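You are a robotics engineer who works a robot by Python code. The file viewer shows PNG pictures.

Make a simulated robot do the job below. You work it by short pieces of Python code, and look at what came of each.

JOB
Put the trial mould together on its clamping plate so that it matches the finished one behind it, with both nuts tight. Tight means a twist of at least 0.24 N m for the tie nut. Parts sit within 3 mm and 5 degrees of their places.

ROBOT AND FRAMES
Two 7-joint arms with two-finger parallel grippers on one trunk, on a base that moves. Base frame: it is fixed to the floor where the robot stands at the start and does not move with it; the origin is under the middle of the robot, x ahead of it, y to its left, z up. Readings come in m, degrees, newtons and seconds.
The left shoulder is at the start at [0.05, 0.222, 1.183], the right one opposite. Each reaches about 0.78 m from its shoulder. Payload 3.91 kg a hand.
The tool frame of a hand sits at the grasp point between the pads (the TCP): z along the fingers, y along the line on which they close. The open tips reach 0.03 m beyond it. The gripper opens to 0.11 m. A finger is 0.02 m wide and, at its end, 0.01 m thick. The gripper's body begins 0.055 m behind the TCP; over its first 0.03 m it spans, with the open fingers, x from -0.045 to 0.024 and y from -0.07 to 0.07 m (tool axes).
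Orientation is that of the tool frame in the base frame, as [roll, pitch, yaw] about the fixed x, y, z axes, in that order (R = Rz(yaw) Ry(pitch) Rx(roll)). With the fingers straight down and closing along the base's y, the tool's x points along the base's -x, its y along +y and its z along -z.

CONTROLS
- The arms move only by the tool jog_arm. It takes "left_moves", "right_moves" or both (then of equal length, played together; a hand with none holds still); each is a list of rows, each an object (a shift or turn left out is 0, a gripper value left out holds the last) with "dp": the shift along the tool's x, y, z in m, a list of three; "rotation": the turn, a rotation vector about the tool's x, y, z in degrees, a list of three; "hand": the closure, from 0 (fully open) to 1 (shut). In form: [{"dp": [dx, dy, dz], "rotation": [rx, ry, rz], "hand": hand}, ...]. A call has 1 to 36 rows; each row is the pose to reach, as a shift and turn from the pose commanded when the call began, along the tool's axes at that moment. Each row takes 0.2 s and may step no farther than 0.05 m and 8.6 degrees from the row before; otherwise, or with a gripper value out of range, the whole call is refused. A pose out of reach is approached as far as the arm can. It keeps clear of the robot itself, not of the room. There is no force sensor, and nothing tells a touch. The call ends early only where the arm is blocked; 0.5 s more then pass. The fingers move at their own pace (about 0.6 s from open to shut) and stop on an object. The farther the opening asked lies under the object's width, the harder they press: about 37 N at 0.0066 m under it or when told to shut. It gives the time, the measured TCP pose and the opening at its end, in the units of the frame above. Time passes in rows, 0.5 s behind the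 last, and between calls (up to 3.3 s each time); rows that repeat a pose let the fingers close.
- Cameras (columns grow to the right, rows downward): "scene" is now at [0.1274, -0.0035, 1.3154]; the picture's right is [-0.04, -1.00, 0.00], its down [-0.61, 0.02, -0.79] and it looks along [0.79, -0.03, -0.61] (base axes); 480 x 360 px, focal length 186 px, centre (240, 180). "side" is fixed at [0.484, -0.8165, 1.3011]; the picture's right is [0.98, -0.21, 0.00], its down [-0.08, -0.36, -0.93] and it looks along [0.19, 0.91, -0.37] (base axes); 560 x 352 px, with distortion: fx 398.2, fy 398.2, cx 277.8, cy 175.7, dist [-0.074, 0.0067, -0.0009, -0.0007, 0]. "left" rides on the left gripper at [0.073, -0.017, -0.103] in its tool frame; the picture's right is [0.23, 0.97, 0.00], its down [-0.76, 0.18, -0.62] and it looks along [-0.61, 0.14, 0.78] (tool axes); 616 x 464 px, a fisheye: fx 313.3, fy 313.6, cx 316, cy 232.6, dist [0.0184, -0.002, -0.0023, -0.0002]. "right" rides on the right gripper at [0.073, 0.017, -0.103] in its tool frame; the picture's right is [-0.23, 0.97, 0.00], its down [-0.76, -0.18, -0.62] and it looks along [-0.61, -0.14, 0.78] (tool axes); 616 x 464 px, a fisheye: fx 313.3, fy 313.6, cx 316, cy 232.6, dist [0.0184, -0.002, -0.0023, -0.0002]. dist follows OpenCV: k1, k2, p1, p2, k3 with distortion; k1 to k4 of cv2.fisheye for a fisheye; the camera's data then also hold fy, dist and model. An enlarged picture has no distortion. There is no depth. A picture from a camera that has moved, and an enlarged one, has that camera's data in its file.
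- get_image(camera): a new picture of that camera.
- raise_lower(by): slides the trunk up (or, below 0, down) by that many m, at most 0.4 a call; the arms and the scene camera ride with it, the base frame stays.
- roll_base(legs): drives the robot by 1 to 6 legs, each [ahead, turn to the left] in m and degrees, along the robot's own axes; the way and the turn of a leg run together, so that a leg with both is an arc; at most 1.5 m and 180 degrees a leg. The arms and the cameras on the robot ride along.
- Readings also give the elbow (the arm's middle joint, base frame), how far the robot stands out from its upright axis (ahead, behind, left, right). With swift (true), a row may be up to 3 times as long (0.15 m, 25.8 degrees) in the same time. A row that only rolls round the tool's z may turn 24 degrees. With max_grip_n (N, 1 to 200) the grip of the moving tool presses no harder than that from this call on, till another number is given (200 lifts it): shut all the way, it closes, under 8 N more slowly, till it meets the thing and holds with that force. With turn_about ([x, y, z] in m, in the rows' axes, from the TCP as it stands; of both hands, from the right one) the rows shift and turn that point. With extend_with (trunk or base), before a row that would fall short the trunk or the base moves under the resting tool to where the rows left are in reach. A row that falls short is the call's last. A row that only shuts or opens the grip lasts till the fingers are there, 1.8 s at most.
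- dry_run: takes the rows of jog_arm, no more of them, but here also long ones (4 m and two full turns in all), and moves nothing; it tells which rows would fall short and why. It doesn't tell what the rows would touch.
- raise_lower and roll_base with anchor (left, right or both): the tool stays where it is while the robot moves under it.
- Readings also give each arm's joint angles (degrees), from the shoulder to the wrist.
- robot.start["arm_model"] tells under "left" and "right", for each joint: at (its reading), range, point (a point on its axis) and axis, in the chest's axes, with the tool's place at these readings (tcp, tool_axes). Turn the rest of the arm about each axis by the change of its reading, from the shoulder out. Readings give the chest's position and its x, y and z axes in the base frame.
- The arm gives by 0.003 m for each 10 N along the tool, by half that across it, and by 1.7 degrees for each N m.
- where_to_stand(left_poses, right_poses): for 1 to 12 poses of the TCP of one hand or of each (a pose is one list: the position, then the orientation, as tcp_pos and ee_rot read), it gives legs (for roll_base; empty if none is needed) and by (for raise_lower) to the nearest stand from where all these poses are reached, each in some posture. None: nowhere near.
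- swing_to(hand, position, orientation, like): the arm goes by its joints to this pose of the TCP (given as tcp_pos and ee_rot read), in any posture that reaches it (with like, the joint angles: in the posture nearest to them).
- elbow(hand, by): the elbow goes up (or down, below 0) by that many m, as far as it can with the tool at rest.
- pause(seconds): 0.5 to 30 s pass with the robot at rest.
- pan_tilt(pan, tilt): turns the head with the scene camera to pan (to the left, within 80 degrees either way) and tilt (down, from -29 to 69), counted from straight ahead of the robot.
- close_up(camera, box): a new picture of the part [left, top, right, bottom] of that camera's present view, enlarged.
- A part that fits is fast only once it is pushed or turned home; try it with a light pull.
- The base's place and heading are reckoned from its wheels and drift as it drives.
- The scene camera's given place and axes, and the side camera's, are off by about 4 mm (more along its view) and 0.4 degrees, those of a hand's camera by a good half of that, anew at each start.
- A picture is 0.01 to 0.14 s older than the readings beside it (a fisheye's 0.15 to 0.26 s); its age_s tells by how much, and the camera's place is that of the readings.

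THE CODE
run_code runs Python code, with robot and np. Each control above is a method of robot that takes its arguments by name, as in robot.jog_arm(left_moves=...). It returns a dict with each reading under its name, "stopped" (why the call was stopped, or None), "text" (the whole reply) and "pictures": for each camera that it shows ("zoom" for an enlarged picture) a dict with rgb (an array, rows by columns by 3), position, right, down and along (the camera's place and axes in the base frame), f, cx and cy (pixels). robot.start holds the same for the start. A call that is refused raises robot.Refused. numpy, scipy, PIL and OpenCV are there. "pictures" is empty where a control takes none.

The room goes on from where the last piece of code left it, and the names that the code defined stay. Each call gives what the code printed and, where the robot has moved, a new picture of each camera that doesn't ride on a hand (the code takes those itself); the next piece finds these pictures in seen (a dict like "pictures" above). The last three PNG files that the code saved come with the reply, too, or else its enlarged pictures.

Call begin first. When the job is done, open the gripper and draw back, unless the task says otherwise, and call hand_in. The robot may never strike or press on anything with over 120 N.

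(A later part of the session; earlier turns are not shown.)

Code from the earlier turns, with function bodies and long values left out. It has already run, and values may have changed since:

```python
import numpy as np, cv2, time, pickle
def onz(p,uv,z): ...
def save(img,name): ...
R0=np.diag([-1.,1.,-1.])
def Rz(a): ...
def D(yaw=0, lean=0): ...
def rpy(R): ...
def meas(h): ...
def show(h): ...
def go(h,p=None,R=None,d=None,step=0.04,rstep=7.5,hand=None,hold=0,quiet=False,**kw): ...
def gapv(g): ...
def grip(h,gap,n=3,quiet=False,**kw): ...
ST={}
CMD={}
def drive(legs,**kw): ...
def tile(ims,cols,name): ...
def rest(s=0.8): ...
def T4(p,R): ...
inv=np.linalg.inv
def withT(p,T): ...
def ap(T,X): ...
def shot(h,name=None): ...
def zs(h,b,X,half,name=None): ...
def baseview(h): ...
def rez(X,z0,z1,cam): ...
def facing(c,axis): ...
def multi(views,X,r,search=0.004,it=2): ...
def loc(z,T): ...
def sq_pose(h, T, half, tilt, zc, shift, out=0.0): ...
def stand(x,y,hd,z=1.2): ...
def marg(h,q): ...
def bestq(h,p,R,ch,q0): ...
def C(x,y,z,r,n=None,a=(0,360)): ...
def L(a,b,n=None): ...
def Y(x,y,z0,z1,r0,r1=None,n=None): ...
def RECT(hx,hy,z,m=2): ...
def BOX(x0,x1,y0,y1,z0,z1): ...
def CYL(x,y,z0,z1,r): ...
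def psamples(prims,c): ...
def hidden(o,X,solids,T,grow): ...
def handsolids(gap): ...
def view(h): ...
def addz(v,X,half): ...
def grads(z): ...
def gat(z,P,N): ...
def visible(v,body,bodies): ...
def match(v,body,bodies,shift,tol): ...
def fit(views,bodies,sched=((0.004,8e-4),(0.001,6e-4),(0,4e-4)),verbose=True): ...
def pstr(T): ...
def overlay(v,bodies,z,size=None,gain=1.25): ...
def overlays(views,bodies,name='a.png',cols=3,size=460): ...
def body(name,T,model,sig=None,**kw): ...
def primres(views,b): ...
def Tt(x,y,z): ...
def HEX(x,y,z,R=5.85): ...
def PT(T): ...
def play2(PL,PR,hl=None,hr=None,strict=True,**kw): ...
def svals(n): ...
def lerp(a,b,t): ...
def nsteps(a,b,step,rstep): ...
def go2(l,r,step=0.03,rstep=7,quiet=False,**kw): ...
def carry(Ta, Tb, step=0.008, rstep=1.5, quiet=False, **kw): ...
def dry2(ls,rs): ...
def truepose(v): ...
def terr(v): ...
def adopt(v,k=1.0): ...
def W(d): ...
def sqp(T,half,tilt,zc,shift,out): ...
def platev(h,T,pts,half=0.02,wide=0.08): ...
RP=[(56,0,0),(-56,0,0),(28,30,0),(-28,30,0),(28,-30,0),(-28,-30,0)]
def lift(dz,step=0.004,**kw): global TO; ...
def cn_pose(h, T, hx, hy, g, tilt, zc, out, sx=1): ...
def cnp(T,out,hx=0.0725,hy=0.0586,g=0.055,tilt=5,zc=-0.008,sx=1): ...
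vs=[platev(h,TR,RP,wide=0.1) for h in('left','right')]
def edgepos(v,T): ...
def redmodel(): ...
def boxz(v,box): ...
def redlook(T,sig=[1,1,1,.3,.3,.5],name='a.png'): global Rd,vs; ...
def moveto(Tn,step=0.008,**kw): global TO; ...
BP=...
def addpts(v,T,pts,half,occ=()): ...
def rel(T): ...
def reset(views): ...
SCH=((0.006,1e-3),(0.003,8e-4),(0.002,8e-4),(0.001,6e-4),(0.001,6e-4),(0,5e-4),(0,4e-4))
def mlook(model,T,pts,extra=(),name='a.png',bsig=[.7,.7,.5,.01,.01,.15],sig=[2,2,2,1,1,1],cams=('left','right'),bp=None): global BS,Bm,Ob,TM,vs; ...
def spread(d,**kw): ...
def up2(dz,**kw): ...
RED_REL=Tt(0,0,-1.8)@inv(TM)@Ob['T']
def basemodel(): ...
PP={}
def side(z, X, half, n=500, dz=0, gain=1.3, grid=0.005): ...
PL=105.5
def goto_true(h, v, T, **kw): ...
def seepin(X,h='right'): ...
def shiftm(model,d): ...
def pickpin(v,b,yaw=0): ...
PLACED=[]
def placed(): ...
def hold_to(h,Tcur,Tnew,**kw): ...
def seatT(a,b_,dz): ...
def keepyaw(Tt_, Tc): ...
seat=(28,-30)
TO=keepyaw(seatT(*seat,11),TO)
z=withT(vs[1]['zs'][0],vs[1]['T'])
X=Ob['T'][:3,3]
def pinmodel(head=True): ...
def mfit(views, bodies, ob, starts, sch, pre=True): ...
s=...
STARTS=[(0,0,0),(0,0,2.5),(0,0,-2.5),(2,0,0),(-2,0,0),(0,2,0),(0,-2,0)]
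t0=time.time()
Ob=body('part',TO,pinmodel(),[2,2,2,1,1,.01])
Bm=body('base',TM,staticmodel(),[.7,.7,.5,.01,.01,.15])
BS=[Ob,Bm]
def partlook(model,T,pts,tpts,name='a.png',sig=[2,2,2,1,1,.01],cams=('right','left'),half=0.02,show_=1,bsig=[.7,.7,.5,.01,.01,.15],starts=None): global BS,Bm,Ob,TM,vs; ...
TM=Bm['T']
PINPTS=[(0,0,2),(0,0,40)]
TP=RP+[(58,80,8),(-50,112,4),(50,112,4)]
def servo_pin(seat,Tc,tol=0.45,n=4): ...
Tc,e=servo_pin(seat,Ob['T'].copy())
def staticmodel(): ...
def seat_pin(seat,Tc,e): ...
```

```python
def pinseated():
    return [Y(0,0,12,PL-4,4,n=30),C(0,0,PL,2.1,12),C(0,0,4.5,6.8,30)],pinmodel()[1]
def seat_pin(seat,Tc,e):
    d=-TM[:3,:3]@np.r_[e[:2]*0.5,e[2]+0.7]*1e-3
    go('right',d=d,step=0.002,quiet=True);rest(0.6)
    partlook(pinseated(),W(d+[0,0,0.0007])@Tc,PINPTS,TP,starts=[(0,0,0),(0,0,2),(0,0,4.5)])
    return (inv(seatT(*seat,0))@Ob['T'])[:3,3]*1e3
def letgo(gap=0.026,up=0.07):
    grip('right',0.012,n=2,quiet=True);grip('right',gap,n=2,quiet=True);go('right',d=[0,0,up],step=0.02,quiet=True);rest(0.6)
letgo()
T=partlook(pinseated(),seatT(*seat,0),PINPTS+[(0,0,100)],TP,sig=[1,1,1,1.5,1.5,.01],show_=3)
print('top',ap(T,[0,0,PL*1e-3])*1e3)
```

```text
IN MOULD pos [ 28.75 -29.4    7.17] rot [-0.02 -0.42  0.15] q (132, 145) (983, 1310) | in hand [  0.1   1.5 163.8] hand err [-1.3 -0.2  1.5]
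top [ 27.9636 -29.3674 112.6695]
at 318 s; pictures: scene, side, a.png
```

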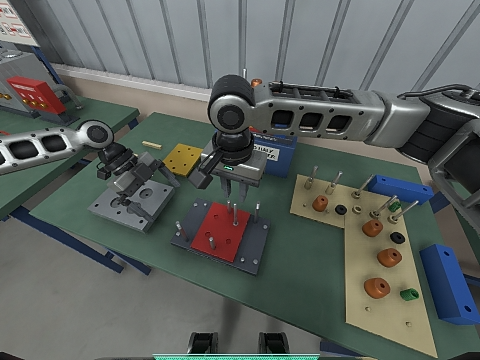

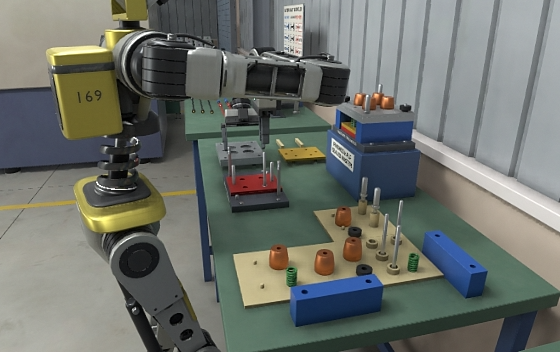

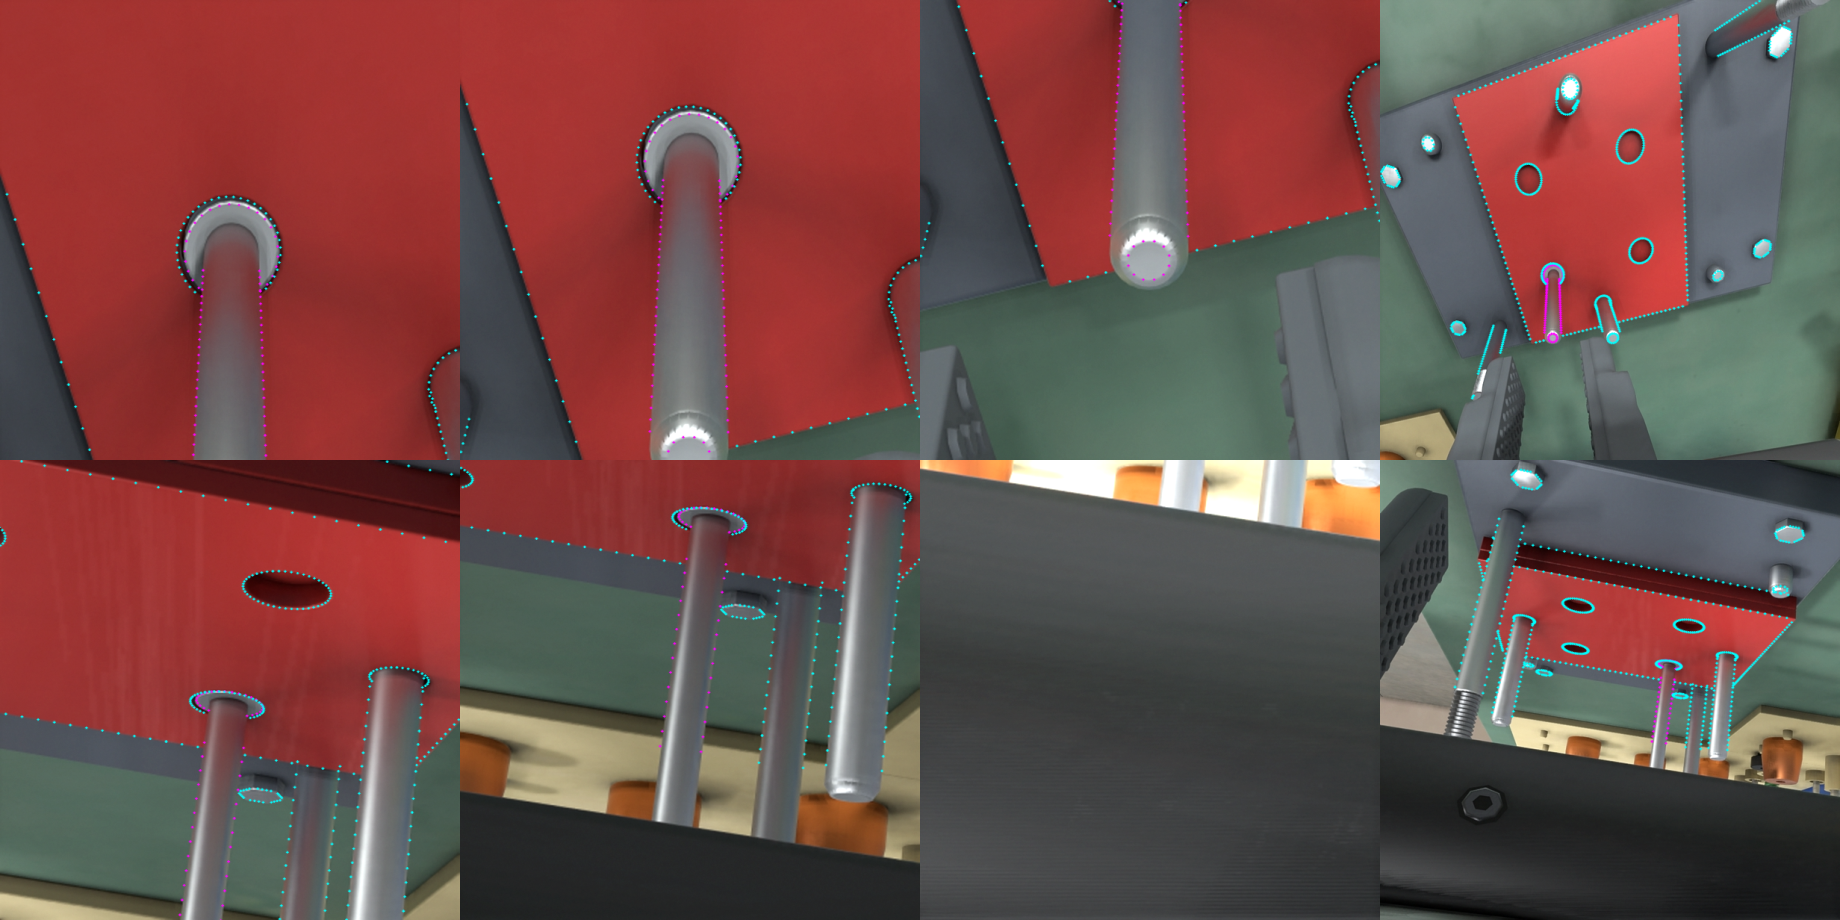

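```python
PLACED.append(('pin1',T,pinmodel()))
def fetch_pin(name,seat):
    p=CMD['right'][0];go('right',[p[0],p[1],1.04],quiet=True)
    go('right',PP[name]+[0,0,0.10],D(0),hand=gapv(0.026),quiet=True);go('right',PP[name]+[0,0,0.045],quiet=True);rest(0.6)
    v,b=seepin(PP[name]);assert b['q'][0]>0.7*b['q'][1]
    G=pickpin(v,b);assert 0.005<ST['right_finger_gap']<0.009
    TO=T4(*CMD['right'])@G;T1=W([0,0,0.025])@TO;hold_to('right',TO,T1,quiet=True)
    T2=keepyaw(seatT(*seat,133),TO);hold_to('right',T1,T2,step=0.03,quiet=True)
    TO=keepyaw(seatT(*seat,10),TO);hold_to('right',T2,TO,step=0.02,quiet=True);rest()
    partlook(pinmodel(),W([0,0,0.001])@TO,PINPTS,TP);assert Ob['q'][0]>0.65*Ob['q'][1]
    Tc,e=servo_pin(seat,Ob['T'].copy());print(e);assert np.hypot(*e[:2])<0.7
    e=seat_pin(seat,Tc,e);print('seated?',e);return e
seat=(-28,-30);e=fetch_pin('pB',seat)
```

```text
view right shift [-0.  -0.   0.2] rot 0.24 {'pin': '166/167'}
  body pin pos [ 846.8  -159.22  825.39] rot [-0.08 -0.15  0.  ] sd [0.76 0.74 0.28 0.08 0.08 0.01]
right t=328 pos [ 0.845  -0.1604  0.9209] meas-cmd mm [-1.9  0.2 -0.4] rot [0.07 0.26 0.14] gap 0.0068 q [68.0, 75.3, -83.7, 97.7, 82.3, -75.8, 43.3] stopped None
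right t=331 pos [ 0.8453 -0.1609  1.0546] meas-cmd mm [-1.6 -0.3  3.3] rot [0.07 0.26 0.04] gap 0.0068 q [79.4, 77.6, -73.1, 101.4, 89.1, -96.9, 43.7] stopped None
IN MOULD pos [-28.73 -28.77  19.85] rot [-0.03  0.04 -1.04] q (112, 141) (923, 1222) | in hand [-1.1  0.1 95.2] hand err [-2.1  0.2  2.4]
IN MOULD pos [-27.69 -30.61  13.04] rot [-0.01  0.06 -1.06] q (108, 146) (935, 1202) | in hand [-1.   0.2 94.8] hand err [-1.6 -0.5  1.1]
IN MOULD pos [-27.12 -29.84  11.26] rot [-0.28 -1.1  -1.08] q (108, 149) (916, 1204) | in hand [-1.9 -0.  97.4] hand err [-1.8 -0.5  0.9]
IN MOULD pos [-27.17 -29.94  15.05] rot [-0.75 -1.23 -1.03] q (126, 163) (932, 1210) | in hand [-1.2  0.  95.2] hand err [-0.8 -0.3 -0.2]
IN MOULD pos [-26.95 -28.9   14.26] rot [ 0.19 -0.03 -1.02] q (127, 164) (912, 1199) | in hand [-1.2  0.1 95.1] hand err [-0.   0.5 -0.1]
[0.7116 0.8721 7.2842]
Traceback (most recent call last):
  File "code64", line 14, in <module>
    seat=(-28,-30);e=fetch_pin('pB',seat)
                     ~~~~~~~~~^^^^^^^^^^^
  File "code64", line 12, in fetch_pin
    Tc,e=servo_pin(seat,Ob['T'].copy());print(e);assert np.hypot(*e[:2])<0.7
                                                        ^^^^^^^^^^^^^^^^^^^^
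AssertionError
at 345 s; pictures: scene, side, a.png
```

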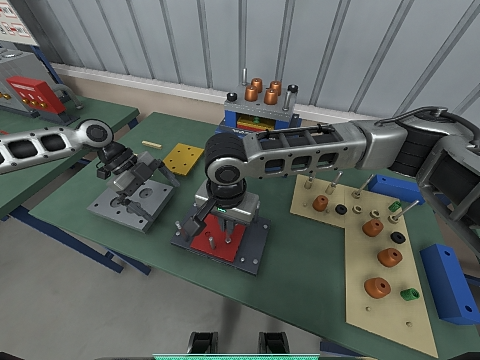

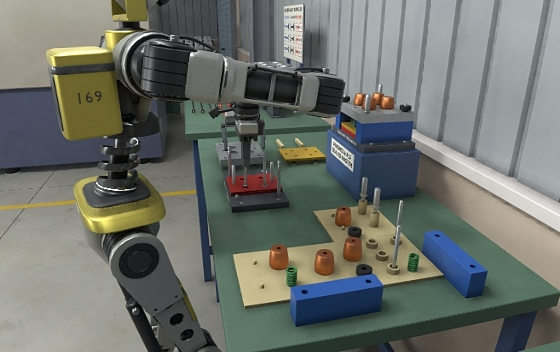

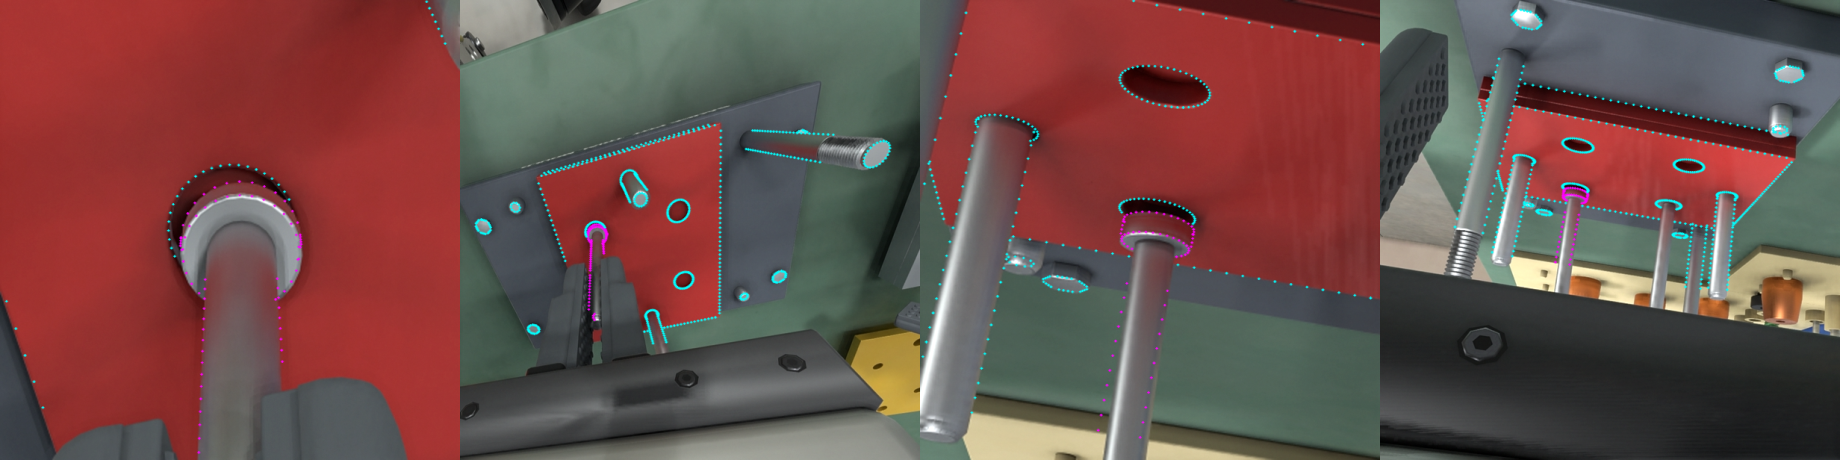

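```python
print(rpy(CMD['right'][1]),ST['right_ee_rot'])
def partlook(model,T,pts,tpts,name='a.png',sig=[2,2,2,1,1,.01],cams=('right','left'),half=0.02,show_=1,bsig=[.7,.7,.5,.01,.01,.15],starts=None,G=None):
    global vs,Ob,Bm,TM,BS
    import io,contextlib
    if G is not None: T=T4(*meas(cams[0]))@G
    Ob=body('part',T,model,sig);Bm=body('base',TM,staticmodel(),bsig);BS=[Ob,Bm]+placed();vs=[]
    for h in cams:
        v=view(h)
        for X in pts: addz(v,ap(T,np.array(X)*1e-3),half)
        addpts(v,TM,tpts,0.022,[Ob]);addz(v,ap(TM,[0,0,0.04]),0.11);vs.append(v)
    with contextlib.redirect_stdout(io.StringIO()):
        if G is not None:
            fit(vs,BS[1:]+[dict(Ob,prims=[],sig=None,grow=0.002)],SCH[1:-2]);Ob['T']=truepose(vs[0])@G
        mfit(vs,BS,Ob,starts or STARTS,SCH[1:],pre=G is None)
    TM=Bm['T'];Gn=inv(truepose(vs[0]))@Ob['T']
    print('IN MOULD',rel(Ob['T']),'q',Ob['q'],Bm['q'],'| in hand',np.round(Gn[:3,3]*1e3,1),np.round(np.degrees(Gn[:2,2]),2),'hand err',terr(vs[0])[0])
    if name: tile([overlay(v,BS,z,460) for v in vs for z in v['zs'][:show_]+v['zs'][-1:]],show_+1 if show_>1 else 4,name)
    return inv(TM)@Ob['T']
G=T4([-0.0011,0.0001,0.0951],R0)
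Tc=T4(*CMD['right'])@G;head=Tc[:3,3]+[0,0,0.002]
go('right',head-D(0)@G[:3,3],D(0),step=0.003,rstep=1,quiet=True);rest()
partlook(pinmodel(),None,PINPTS,TP,sig=[.7,.7,.7,.3,.3,.01],G=G,starts=[(0,0,0),(0,0,1),(0,0,-1)]);
```

```text
[ 178.9221   -2.2539 -179.8083] [178.9, -2.2, -179.8]
IN MOULD pos [-28.73 -29.15  16.89] rot [-0.09 -0.03 -1.21] q (111, 143) (919, 1216) | in hand [-1.   0.2 95.1] [0.1  0.08] hand err [-1.9  0.1  0.8]
at 347 s; pictures: scene, side, a.png
```

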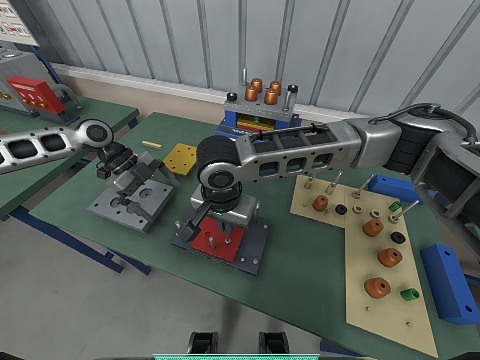

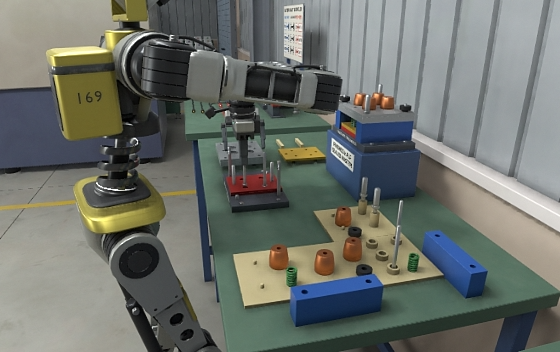

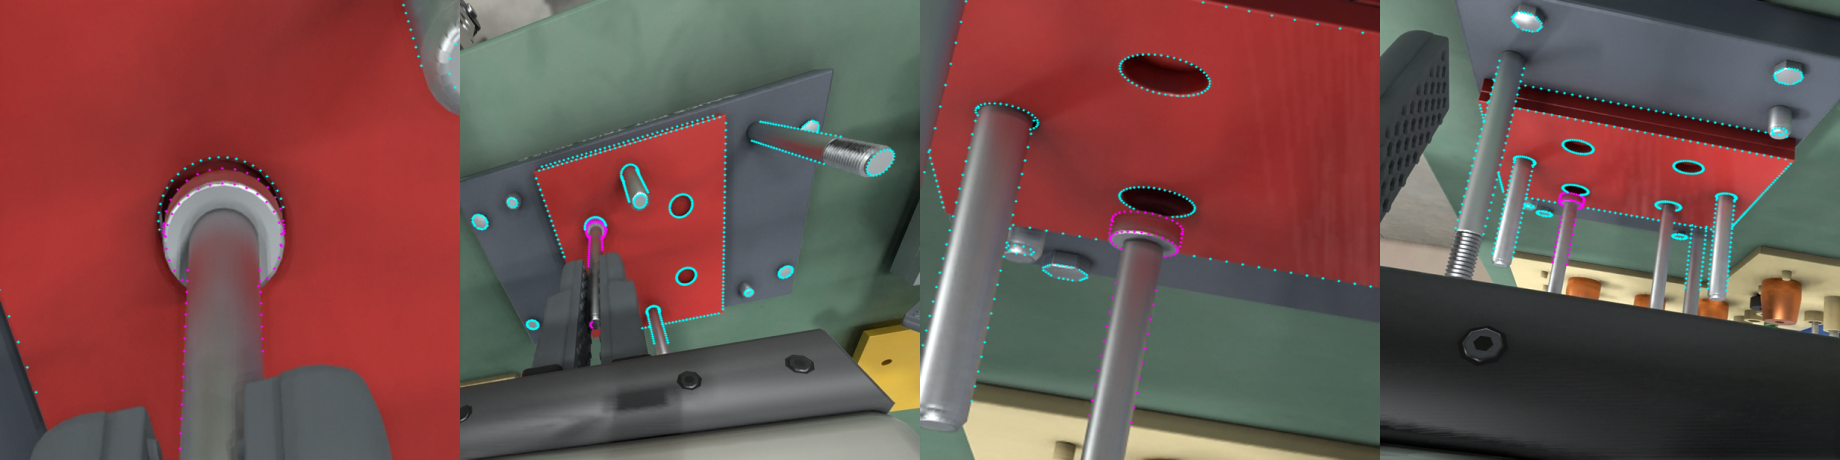

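```python
def shift_to(h,Tc,Tn,gain=1.0,step=0.003):
    d=Tn[:3,3]-Tc[:3,3];d[:2]*=gain;go(h,d=d,step=step,quiet=True)
ST3=[(0,0,0),(0,0,1),(0,0,-1)]
def servo_pin(seat,Tc,G,tol=0.55,n=5):
    for i in range(n):
        shift_to('right',Tc,seatT(*seat,7),1 if i==0 else 0.8);rest(0.6)
        partlook(pinmodel(),None,PINPTS,TP,sig=[.7,.7,.7,.3,.3,.01],G=G,starts=ST3);Tc=Ob['T'].copy()
        e=(inv(seatT(*seat,0))@Tc)[:3,3]*1e3
        if np.hypot(*e[:2])<tol: break
    return Tc,e
def seat_pin(seat,Tc,e,G):
    d=-TM[:3,:3]@np.r_[e[:2]*0.5,e[2]+0.7]*1e-3
    go('right',d=d,step=0.002,quiet=True);rest(0.6)
    partlook(pinseated(),None,PINPTS,TP,sig=[.7,.7,1.5,.3,.3,.01],G=G,starts=[(0,0,0),(0,0,2),(0,0,4)])
    return (inv(seatT(*seat,0))@Ob['T'])[:3,3]*1e3
Tc,e=servo_pin(seat,Ob['T'].copy(),G);print(e)
if np.hypot(*e[:2])<0.8: print(seat_pin(seat,Tc,e,G))
```

```text
IN MOULD pos [-27.35 -29.84  15.22] rot [-0.15 -0.04 -1.22] q (111, 144) (921, 1214) | in hand [-1.   0.1 95.2] [0.13 0.13] hand err [-1.5 -0.1  2. ]
[ 0.3087 -0.0695  8.2427]
IN MOULD pos [-27.29 -29.8    7.1 ] rot [-0.03 -0.13 -1.25] q (84, 95) (951, 1219) | in hand [-1.   0.2 94.9] [0.06 0.08] hand err [-1.6 -0.4  2.7]
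[ 0.3743 -0.0258  0.1298]
at 351 s; pictures: scene, side, a.png
```

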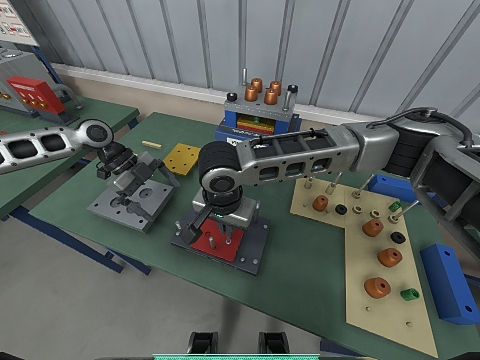

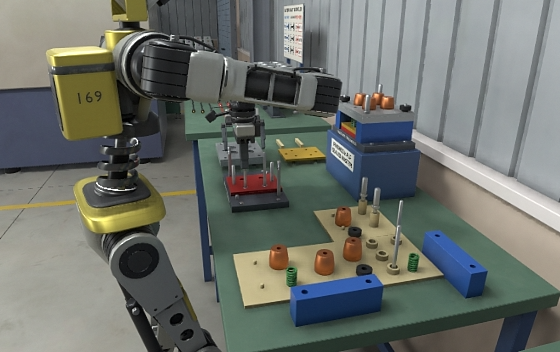

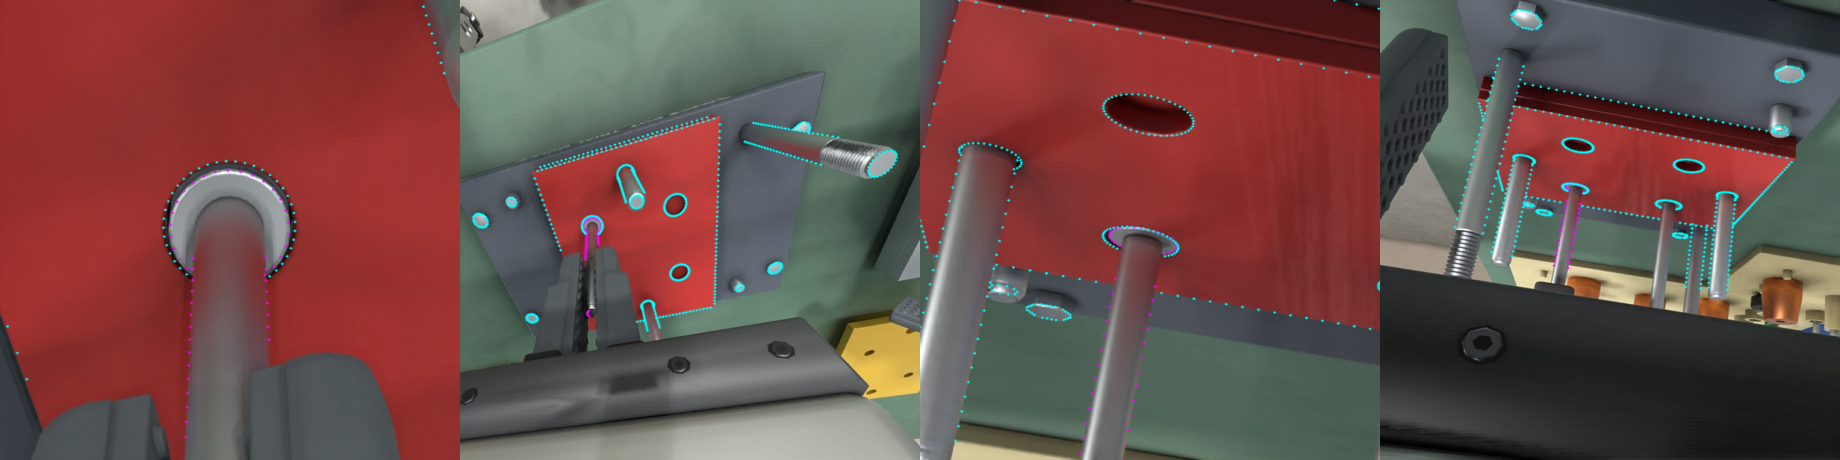

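```python
def finish_pin(seat,nm):
    letgo()
    T=partlook(pinseated(),seatT(*seat,0),PINPTS+[(0,0,100)],TP,sig=[1,1,1,.5,.5,.01],name=None);adopt(vs[0],0.7)
    print('top',ap(T,[0,0,PL*1e-3])*1e3);assert Ob['q'][0]>0.6*Ob['q'][1];PLACED.append((nm,T,pinmodel()))
def fetch_pin(name,seat):
    global G
    p=CMD['right'][0];go('right',[p[0],p[1],1.04],quiet=True)
    go('right',PP[name]+[0,0,0.10],D(0),hand=gapv(0.026),quiet=True);go('right',PP[name]+[0,0,0.045],quiet=True);rest(0.6)
    v,b=seepin(PP[name]);assert b['q'][0]>0.7*b['q'][1]
    G=pickpin(v,b);assert 0.005<ST['right_finger_gap']<0.009
    go('right',d=[0,0,0.025],quiet=True);R=D(0);off=R@G[:3,3]
    go('right',seatT(*seat,133)[:3,3]-off,R,step=0.03,quiet=True)
    go('right',seatT(*seat,11)[:3,3]-off,R,step=0.02,quiet=True);rest()
    partlook(pinmodel(),None,PINPTS,TP,sig=[1.5,1,1.5,.5,.5,.01],G=G);assert Ob['q'][0]>0.65*Ob['q'][1]
    G=inv(truepose(vs[0]))@Ob['T'];assert abs(G[2,3]-0.0953)<0.002
    Tc,e=servo_pin(seat,Ob['T'].copy(),G);print(e);assert np.hypot(*e[:2])<0.8
    e=seat_pin(seat,Tc,e,G);print('seated?',e);return e
finish_pin(seat,'pin2')
seat=(28,30);e=fetch_pin('pC',seat)
```

```text
IN MOULD pos [-27.24 -29.67   7.15] rot [-0.01 -0.23  0.17] q (131, 145) (942, 1193) | in hand [ -2.3  -0.8 162.6] [ 0.53 -0.07] hand err [-2.   1.1  0.7]
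top [-27.6564 -29.6629 112.6462]
  view right shift [ 0.1 -0.1  0.1] rot 0.25 {'pin': '165/166'}
  body pin pos [ 847.18 -208.69  825.71] rot [-0.08 -0.16  0.  ] sd [0.77 0.74 0.28 0.08 0.08 0.01]
right t=365 pos [ 0.8495 -0.2087  0.9239] meas-cmd mm [0.3 0.8 3.3] rot [-0.07 -0.17 -0.04] gap 0.0068 q [65.8, 79.9, -81.9, 94.4, 84.1, -74.6, 35.5] stopped None
right t=368 pos [ 0.8491 -0.2135  1.0527] meas-cmd mm [-0.1 -4.   2.1] rot [ 0.03 -0.16 -0.04] gap 0.0068 q [76.7, 82.8, -70.4, 97.7, 88.8, -96.4, 35.1] stopped None
IN MOULD pos [25.53 31.38 20.85] rot [ 0.23  0.16 -1.2 ] q (138, 158) (917, 1213) | in hand [ 2.6  0.2 94.4] [-0.16 -0.09] hand err [0.2 0.8 1.6]
IN MOULD pos [28.26 29.7  13.24] rot [ 0.13  0.09 -1.21] q (129, 164) (901, 1204) | in hand [ 2.5  0.2 95. ] [-0.05  0.02] hand err [-0.2  0.1  1.5]
IN MOULD pos [28.4  29.68 14.18] rot [ 0.2   0.12 -1.24] q (129, 163) (904, 1194) | in hand [ 2.5  0.2 95. ] [-0.1  -0.05] hand err [ 0.4 -0.5  1.8]
IN MOULD pos [27.99 30.71 13.03] rot [ 0.33  0.12 -1.21] q (137, 163) (888, 1183) | in hand [ 2.5  0.3 95. ] [-0.08 -0.16] hand err [-0.2  0.1  0.8]
[-0.1864  0.3344  6.0551]
IN MOULD pos [27.81 29.87  7.01] rot [ 0.18  1.56 -1.21] q (83, 110) (900, 1181) | in hand [ 2.9  0.1 94.9] [-1.52  0.05] hand err [-0.2 -0.7  1.3]
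seated? [-0.3745 -0.5013  0.0327]
at 383 s; pictures: scene, side, a.png
```

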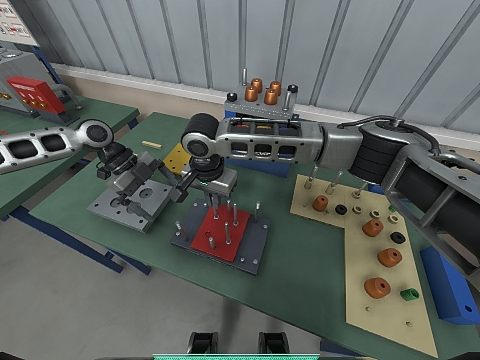

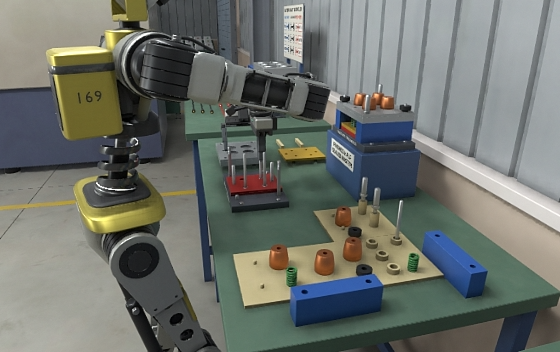

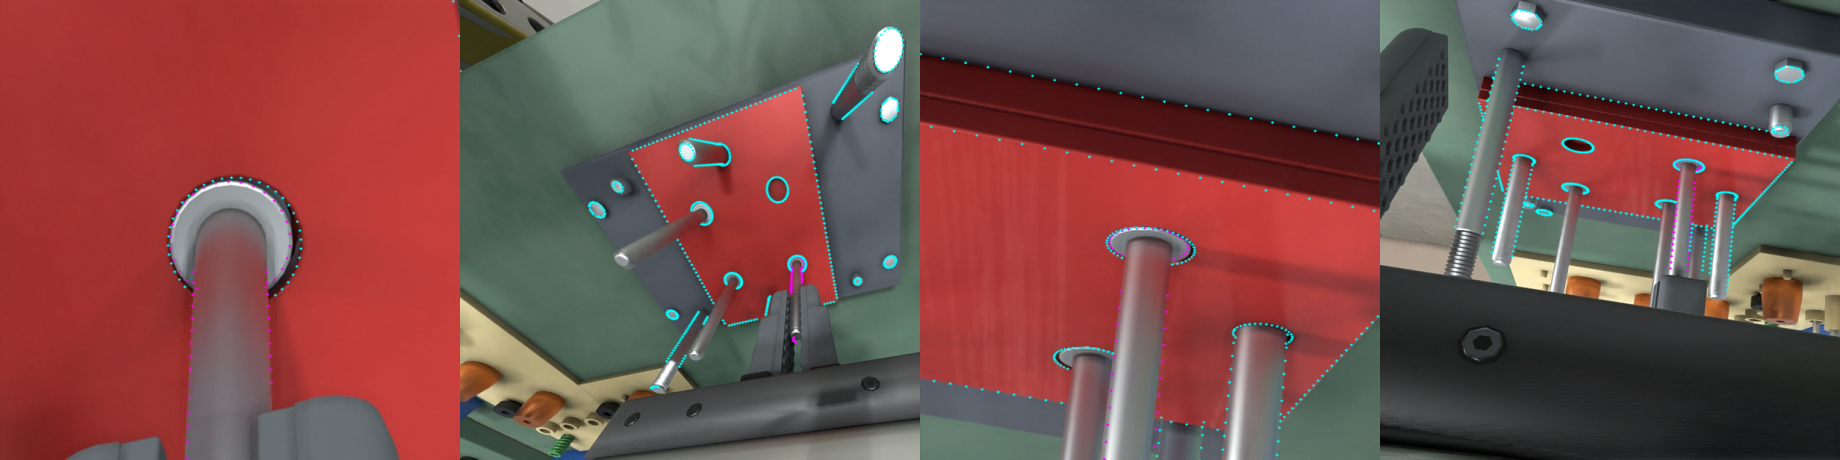

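```python
finish_pin(seat,'pin3')
seat=(-28,30);e=fetch_pin('pD',seat)
```

```text
IN MOULD pos [28.34 29.98  7.24] rot [0.   0.23 0.15] q (149, 157) (1023, 1284) | in hand [  3.2   0.7 163.8] [-0.28  0.13] hand err [ 0.7 -1.3  0.6]
top [ 28.7727  29.974  112.7366]
  view right shift [-0.  -0.1 -0.5] rot 0.28 {'pin': '166/167'}
  body pin pos [ 906.05 -107.46  825.74] rot [-0.07 -0.17  0.  ] sd [0.76 0.74 0.28 0.08 0.08 0.01]
right t=397 pos [ 0.906  -0.1075  0.9211] meas-cmd mm [0.2 1.4 1.6] rot [-0.1  -0.19 -0.18] gap 0.0068 q [67.9, 59.7, -78.3, 81.5, 79.7, -80.9, 42.1] stopped None
right t=400 pos [ 0.9059 -0.1097  1.0488] meas-cmd mm [ 0.1 -0.8 -0.7] rot [-0.1  -0.19 -0.18] gap 0.0068 q [81.0, 62.1, -73.6, 85.7, 84.7, -98.0, 43.1] stopped None
IN MOULD pos [-29.42  32.73  19.38] rot [ 0.27  0.16 -1.22] q (122, 157) (815, 1104) | in hand [ 0.8  0.2 93.9] [-0.21 -0.17] hand err [-0.9  2.1 -0. ]
IN MOULD pos [-27.32  28.39  14.61] rot [ 0.61  0.02 -1.22] q (115, 159) (810, 1056) | in hand [ 0.7  0.3 94.2] [-0.04 -0.5 ] hand err [-0.5  0.3  0.7]
IN MOULD pos [-27.63  29.74  14.39] rot [ 0.36  0.13 -1.25] q (125, 159) (800, 1052) | in hand [ 0.7  0.3 94.1] [-0.16 -0.27] hand err [-0.3  0.1  1. ]
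[ 0.1871 -0.4896  7.417 ]
IN MOULD pos [-27.64  29.95   7.08] rot [ 0.03  0.16 -1.24] q (94, 101) (832, 1066) | in hand [ 0.8  0.2 94. ] [-0.23  0.07] hand err [-0.   0.2  1.7]
seated? [ 0.1789 -0.2759  0.1014]
at 413 s; pictures: scene, side, a.png
```

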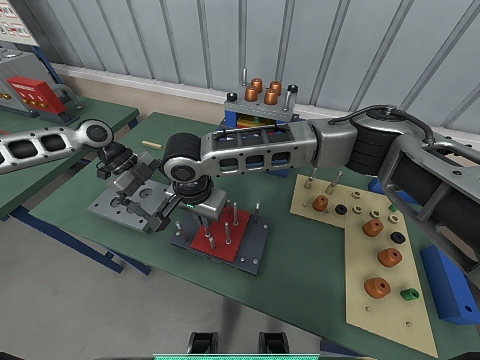

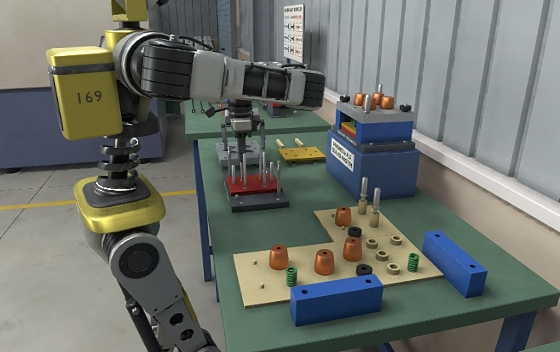

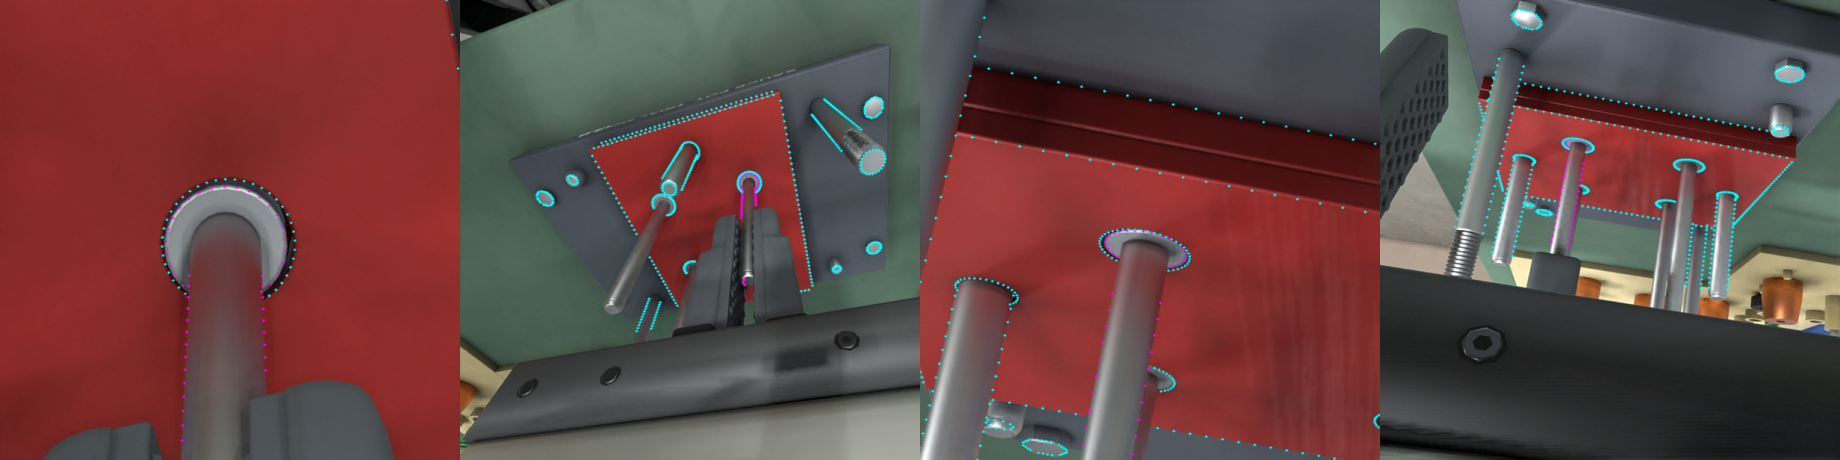

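```python
finish_pin(seat,'pin4')
go('right',ap(TM,[0,-0.02,0.19]),D(20),hand=0,quiet=True);rest()
v=view('right');addpts(v,TM,[(a,b,z) for a in(28,-28) for b in(30,-30) for z in(110,15)]+BP,0.02);addz(v,ap(TM,[0,0,0.05]),0.11)
pins=[body(n,TM@T,pinseated(),[.4,.4,.2,.3,.3,.01]) for n,T,m in PLACED];Bm=body('base',TM,staticmodel(),[.7,.7,.5,.01,.01,.15])
fit([v],[Bm]+pins,SCH[1:],verbose=False)
for p in pins: print(p['name'],ap(inv(Bm['T'])@p['T'],[0,0,PL*1e-3])*1e3,p['q'])
save(overlay(v,[Bm]+pins,v['zs'][-1]),'a.png')
go('right',[0.60,0.0,1.08],D(20),quiet=True)
go('left',[0.62,0.45,1.03],D(-90,15),quiet=True);go('left',[0.72,0.50,1.03],D(-20,15));rest();va=view('left');za=boxz(va,[0,0,400,400])
go('left',[0.74,0.58,1.03],D(-60,20));rest();vb=view('left');zb=boxz(vb,[130,0,530,400])
tile([za['rgb'],zb['rgb']],2,'b.png')
```

```text
IN MOULD pos [-27.55  29.89   7.02] rot [-0.02 -0.12  0.16] q (140, 157) (926, 1205) | in hand [  0.2  -0.1 163. ] [0.05 0.15] hand err [-0.7  0.3  0.4]
top [-27.7753  29.9377 112.5236]
pin1 [ 27.8297 -28.9834 112.7381] (94, 96)
pin2 [-27.4946 -29.2755 112.7019] (92, 96)
pin3 [ 27.7892  29.9198 112.7593] (94, 96)
pin4 [-27.6869  30.0574 112.5515] (94, 97)
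left t=425 pos [0.719  0.4982 1.0314] meas-cmd mm [-1.  -1.8  1.4] rot [ 0.08 -0.35  0.05] gap 0.1099 q [87.2, 53.3, -87.5, 93.1, 88.3, -75.1, -0.6] stopped None
left t=428 pos [0.7408 0.5788 1.0305] meas-cmd mm [ 0.8 -1.2  0.5] rot [ 0.05 -0.29 -0.1 ] gap 0.1099 q [83.6, 46.8, -80.6, 60.3, 102.4, -84.2, -68.3] stopped None
at 429 s; pictures: scene, side, a.png, b.png
```

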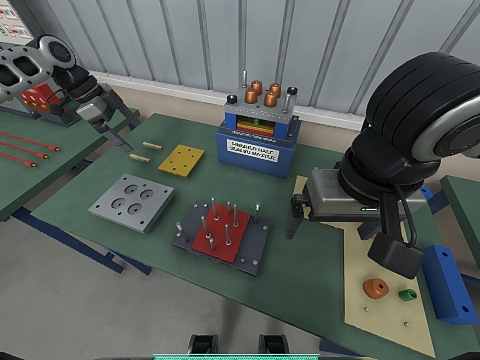

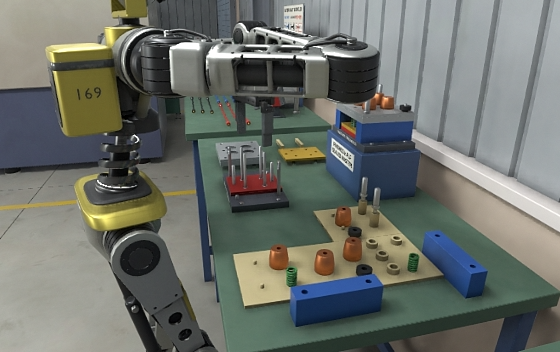

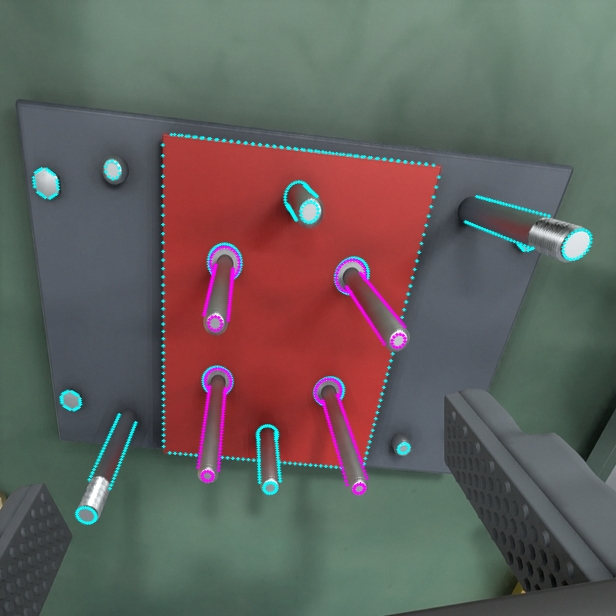

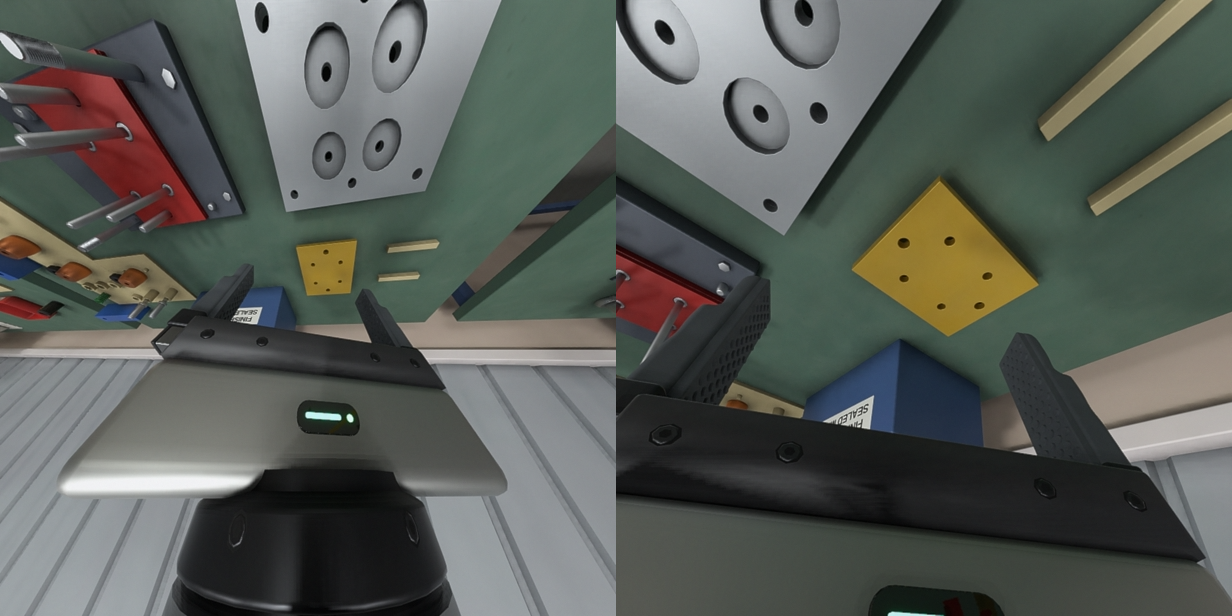

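```python
print('box corner',onz(zb,(901-616,339),0.82),onz(zb,(979-616,386),0.82),onz(zb,(806-616,404),0.82))
def yelmodel():
    P=[C(s*56,0,0,5.55) for s in(1,-1)]+[C(a*28,b*30,0,4.75) for a in(1,-1) for b in(1,-1)]+RECT(72.5,58.6,0)+RECT(72.5,58.6,-8)
    return P,[BOX(-72.5,72.5,-58.6,58.6,-8,0)]
TY=T4([0.848,0.516,0.844],Rz(1.2));addpts(vb,TY,RP,0.03);addz(vb,TY[:3,3],0.1)
Yb=body('yel',TY,yelmodel(),[5,5,3,.01,.01,2]);fit([vb],[Yb],((0.01,1e-3),)+SCH);primres([vb],Yb);TY=Yb['T']
save(overlay(vb,[Yb],vb['zs'][-1]),'a.png')
QL=[84,10,-100,70,92,-76,-71];QR=[80,20,-99,100,71,-76,37]
kw=dict(g=0.05,tilt=8,zc=-0.007)
keyT=[TY,W([0,0,0.135])@TY,TM@Tt(0,0,140),TM@Tt(0,0,20)]
res=[]
for x in(0.32,0.35):
  for y in(0.30,0.34,0.38):
    for hd in(-10,0,10):
        ms=[]
        for T in keyT:
            for (p,R),h,q in zip(cnp(T,-0.005,**kw),('left','right'),(QL,QR)):
                b=bestq(h,p,R,stand(x,y,hd,1.19),q);ms.append(-1 if b is None else b[0])
        res.append((min(ms),x,y,hd,ms))
for r in sorted(res,reverse=True)[:8]: print(r)
```

```text
box corner [0.906  0.3888 0.82  ] [1.0804 0.3941 0.82  ] [0.9207 0.0959 0.82  ]
  view left shift [ 0.  -0.  -0.1] rot 0.09 {'yel': '378/409'}
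  body yel pos [847.73 516.32 845.34] rot [0.  0.  1.2] sd [0.77 0.79 0.72 0.01 0.01 0.12]
0 circ [56.  0.  0.] 33 med 0.06 mad 0.16
1 circ [-56.   0.   0.] 33 med 0.03 mad 0.18
2 circ [28. 30.  0.] 28 med 0.04 mad 0.19
3 circ [ 28. -30.   0.] 28 med 0.02 mad 0.07
4 circ [-28.  30.   0.] 28 med -0.03 mad 0.17
5 circ [-28. -30.   0.] 28 med 0.06 mad 0.14
6 line [-70.  59.   0.] 40 med -0.05 mad 0.05
7 line [-70. -59.   0.] 40 med -0.01 mad 0.01
8 line [ 72. -57.   0.] 37 med -0.05 mad 0.05
9 line [-72. -57.   0.] 37 med -0.16 mad 0.16
10 line [-70.  59.  -8.] 40 med 0.12 mad 0.12
13 line [-72. -57.  -8.] 37 med 0.10 mad 0.10
(-1, 0.35, 0.38, 10, [22, 37, 28, 38, 16, -1, 16, -1])
(-1, 0.35, 0.38, 0, [39, 23, 31, 25, 28, -1, 28, -1])
(-1, 0.35, 0.38, -10, [42, 10, 33, 11, 38, -1, 38, 2])
(-1, 0.35, 0.34, 10, [22, 29, 29, 30, 24, -1, 24, -1])
(-1, 0.35, 0.34, 0, [39, 15, 30, 17, 35, -1, 35, -1])
(-1, 0.35, 0.34, -10, [42, -1, 32, 3, 31, -1, 36, 4])
(-1, 0.35, 0.3, 10, [18, 21, 28, 23, 31, -1, 31, -1])
(-1, 0.35, 0.3, 0, [38, 6, 29, 8, 34, -1, 39, -1])
at 429 s; pictures: a.png
```

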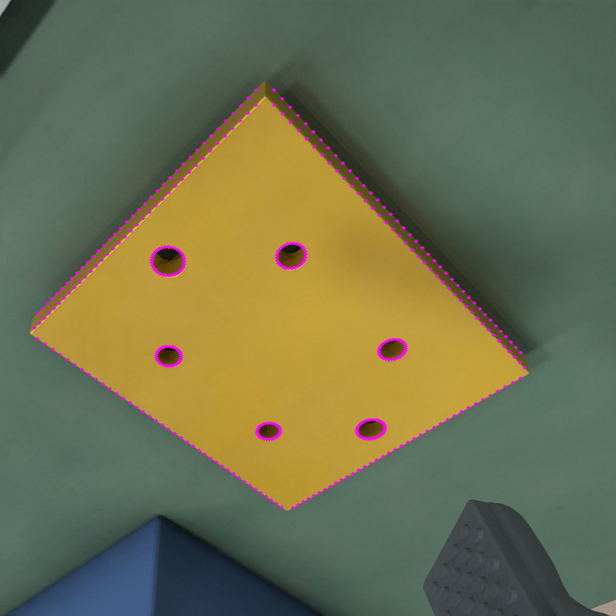

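```python
kw=dict(g=0.05,tilt=6,zc=-0.007);res=[]
def quick(h,p,R,ch):
    c,Rc=ch;w=Rc.T@(p-R[:,2]*0.19-c)-[0.05,0.222*(1 if h=='left' else -1),0];d=np.linalg.norm(w);return 0.225<d<0.575
for x in(0.28,0.30,0.32,0.34):
  for y in(0.38,0.42,0.46,0.50):
    for hd in(-25,-15,-5):
        ch=stand(x,y,hd,1.17);P_=[(p,R,h,q) for T in keyT for (p,R),h,q in zip(cnp(T,-0.005,**kw),('left','right'),(QL,QR))]
        if not all(quick(h,p,R,ch) for p,R,h,q in P_): continue
        ms=[]
        for p,R,h,q in P_:
            b=bestq(h,p,R,ch,q);ms.append(-1 if b is None else b[0])
        res.append((min(ms),x,y,hd,ms))
for r in sorted(res,reverse=True)[:10]: print(r)
```

```text
(14, 0.3, 0.5, -15, [39, 17, 30, 19, 22, 14, 22, 17])
(14, 0.28, 0.5, -15, [39, 14, 30, 16, 22, 18, 21, 22])
(10, 0.3, 0.46, -15, [39, 10, 30, 12, 30, 12, 30, 15])
(9, 0.34, 0.5, -25, [44, 9, 33, 10, 34, 14, 35, 18])
(9, 0.32, 0.5, -15, [40, 20, 31, 22, 23, 9, 22, 13])
(7, 0.32, 0.46, -15, [40, 13, 31, 15, 30, 7, 30, 11])
(6, 0.28, 0.46, -15, [38, 6, 29, 8, 30, 16, 29, 20])
(5, 0.34, 0.5, -15, [41, 23, 33, 24, 22, 5, 22, 9])
(5, 0.32, 0.5, -25, [43, 5, 33, 7, 35, 18, 35, 22])
(5, 0.32, 0.42, -15, [41, 5, 31, 7, 37, 7, 37, 11])
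at 429 s; pictures: none, as the robot has not moved
```

```python
def basepose(): x,y,h=ST['robot x, y, heading'];return T4([x,y,0],Rz(h))
def park(yl=-100,yr=60,z=1.09):
    B=basepose()
    for h in('left','right'):
        p=CMD[h][0]
        if p[2]<z-0.01: go(h,[p[0],p[1],z],quiet=True)
    go2((ap(B,[0.36,0.22,z]),B[:3,:3]@D(yl)),(ap(B,[0.36,-0.22,z]),B[:3,:3]@D(yr)),step=0.04,quiet=True)
def wrap(a): return (a+180)%360-180
def drive_to(x,y,hd,back=0.19,run=0.17):
    x0,y0,h0=ST['robot x, y, heading']
    if back: drive([[-back,0]]);x0,y0,h0=ST['robot x, y, heading']
    w=np.array([x-run*np.cos(np.radians(hd)),y-run*np.sin(np.radians(hd))])-[x0,y0];a=np.degrees(np.arctan2(w[1],w[0]));d=np.linalg.norm(w)
    if abs(wrap(a-h0))+abs(wrap(hd-a))>abs(wrap(a+180-h0))+abs(wrap(hd-a-180)): a+=180;d=-d
    drive([[0,wrap(a-h0)],[d,0],[0,wrap(hd-a)]]);x0,y0,h0=ST['robot x, y, heading']
    drive([[(x-x0)*np.cos(np.radians(h0))+(y-y0)*np.sin(np.radians(h0)),0]])
park();show('left');show('right')
drive_to(0.29,0.50,-15)
```

```text
left t=433 pos [0.5817 0.4211 1.0896] meas-cmd mm [-1.1 -0.8 -0.4] rot [-0.1  -0.02 -0.1 ] gap 0.1099 q [90.0, 59.9, -77.9, 122.8, 96.7, -100.1, -36.4] stopped None
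right t=433 pos [0.7438 0.05   1.0813] meas-cmd mm [ 6.2 40.  -8.7] rot [-0.25  0.35 -0.1 ] gap 0.1097 q [85.0, 49.0, -74.1, 117.2, 92.9, -102.5, 8.1] stopped None
{'robot x, y, heading': [0.1524, 0.0202, 21.0], 'chest position': [0.1497, 0.0198, 1.2224], 'trunk travel left (down, up)': [-0.464, 0.018], 'stands out': [0.448, 0.293, 0.533, 0.499], 'head pan, tilt': [0.1, 50.1], 'left_elbow': [0.1855, 0.5372, 1.2273], 'right_elbow': [0.5458, -0.2971, 1.2076]}
{'robot x, y, heading': [0.1194, 0.5428, -14.7], 'chest position': [0.1191, 0.5427, 1.2222], 'trunk travel left (down, up)': [-0.464, 0.018], 'stands out': [0.448, 0.293, 0.534, 0.499], 'head pan, tilt': [0.1, 50.1], 'left_elbow': [0.4452, 0.9407, 1.227], 'right_elbow': [0.2625, 0.0567, 1.2089]}
{'robot x, y, heading': [0.2883, 0.5025, -14.4], 'chest position': [0.2872, 0.5006, 1.2227], 'trunk travel left (down, up)': [-0.464, 0.018], 'stands out': [0.448, 0.293, 0.534, 0.499], 'head pan, tilt': [0.1, 50.1], 'left_elbow': [0.6103, 0.9004, 1.226], 'right_elbow': [0.4303, 0.016, 1.2079]}
at 447 s; pictures: scene, side
```

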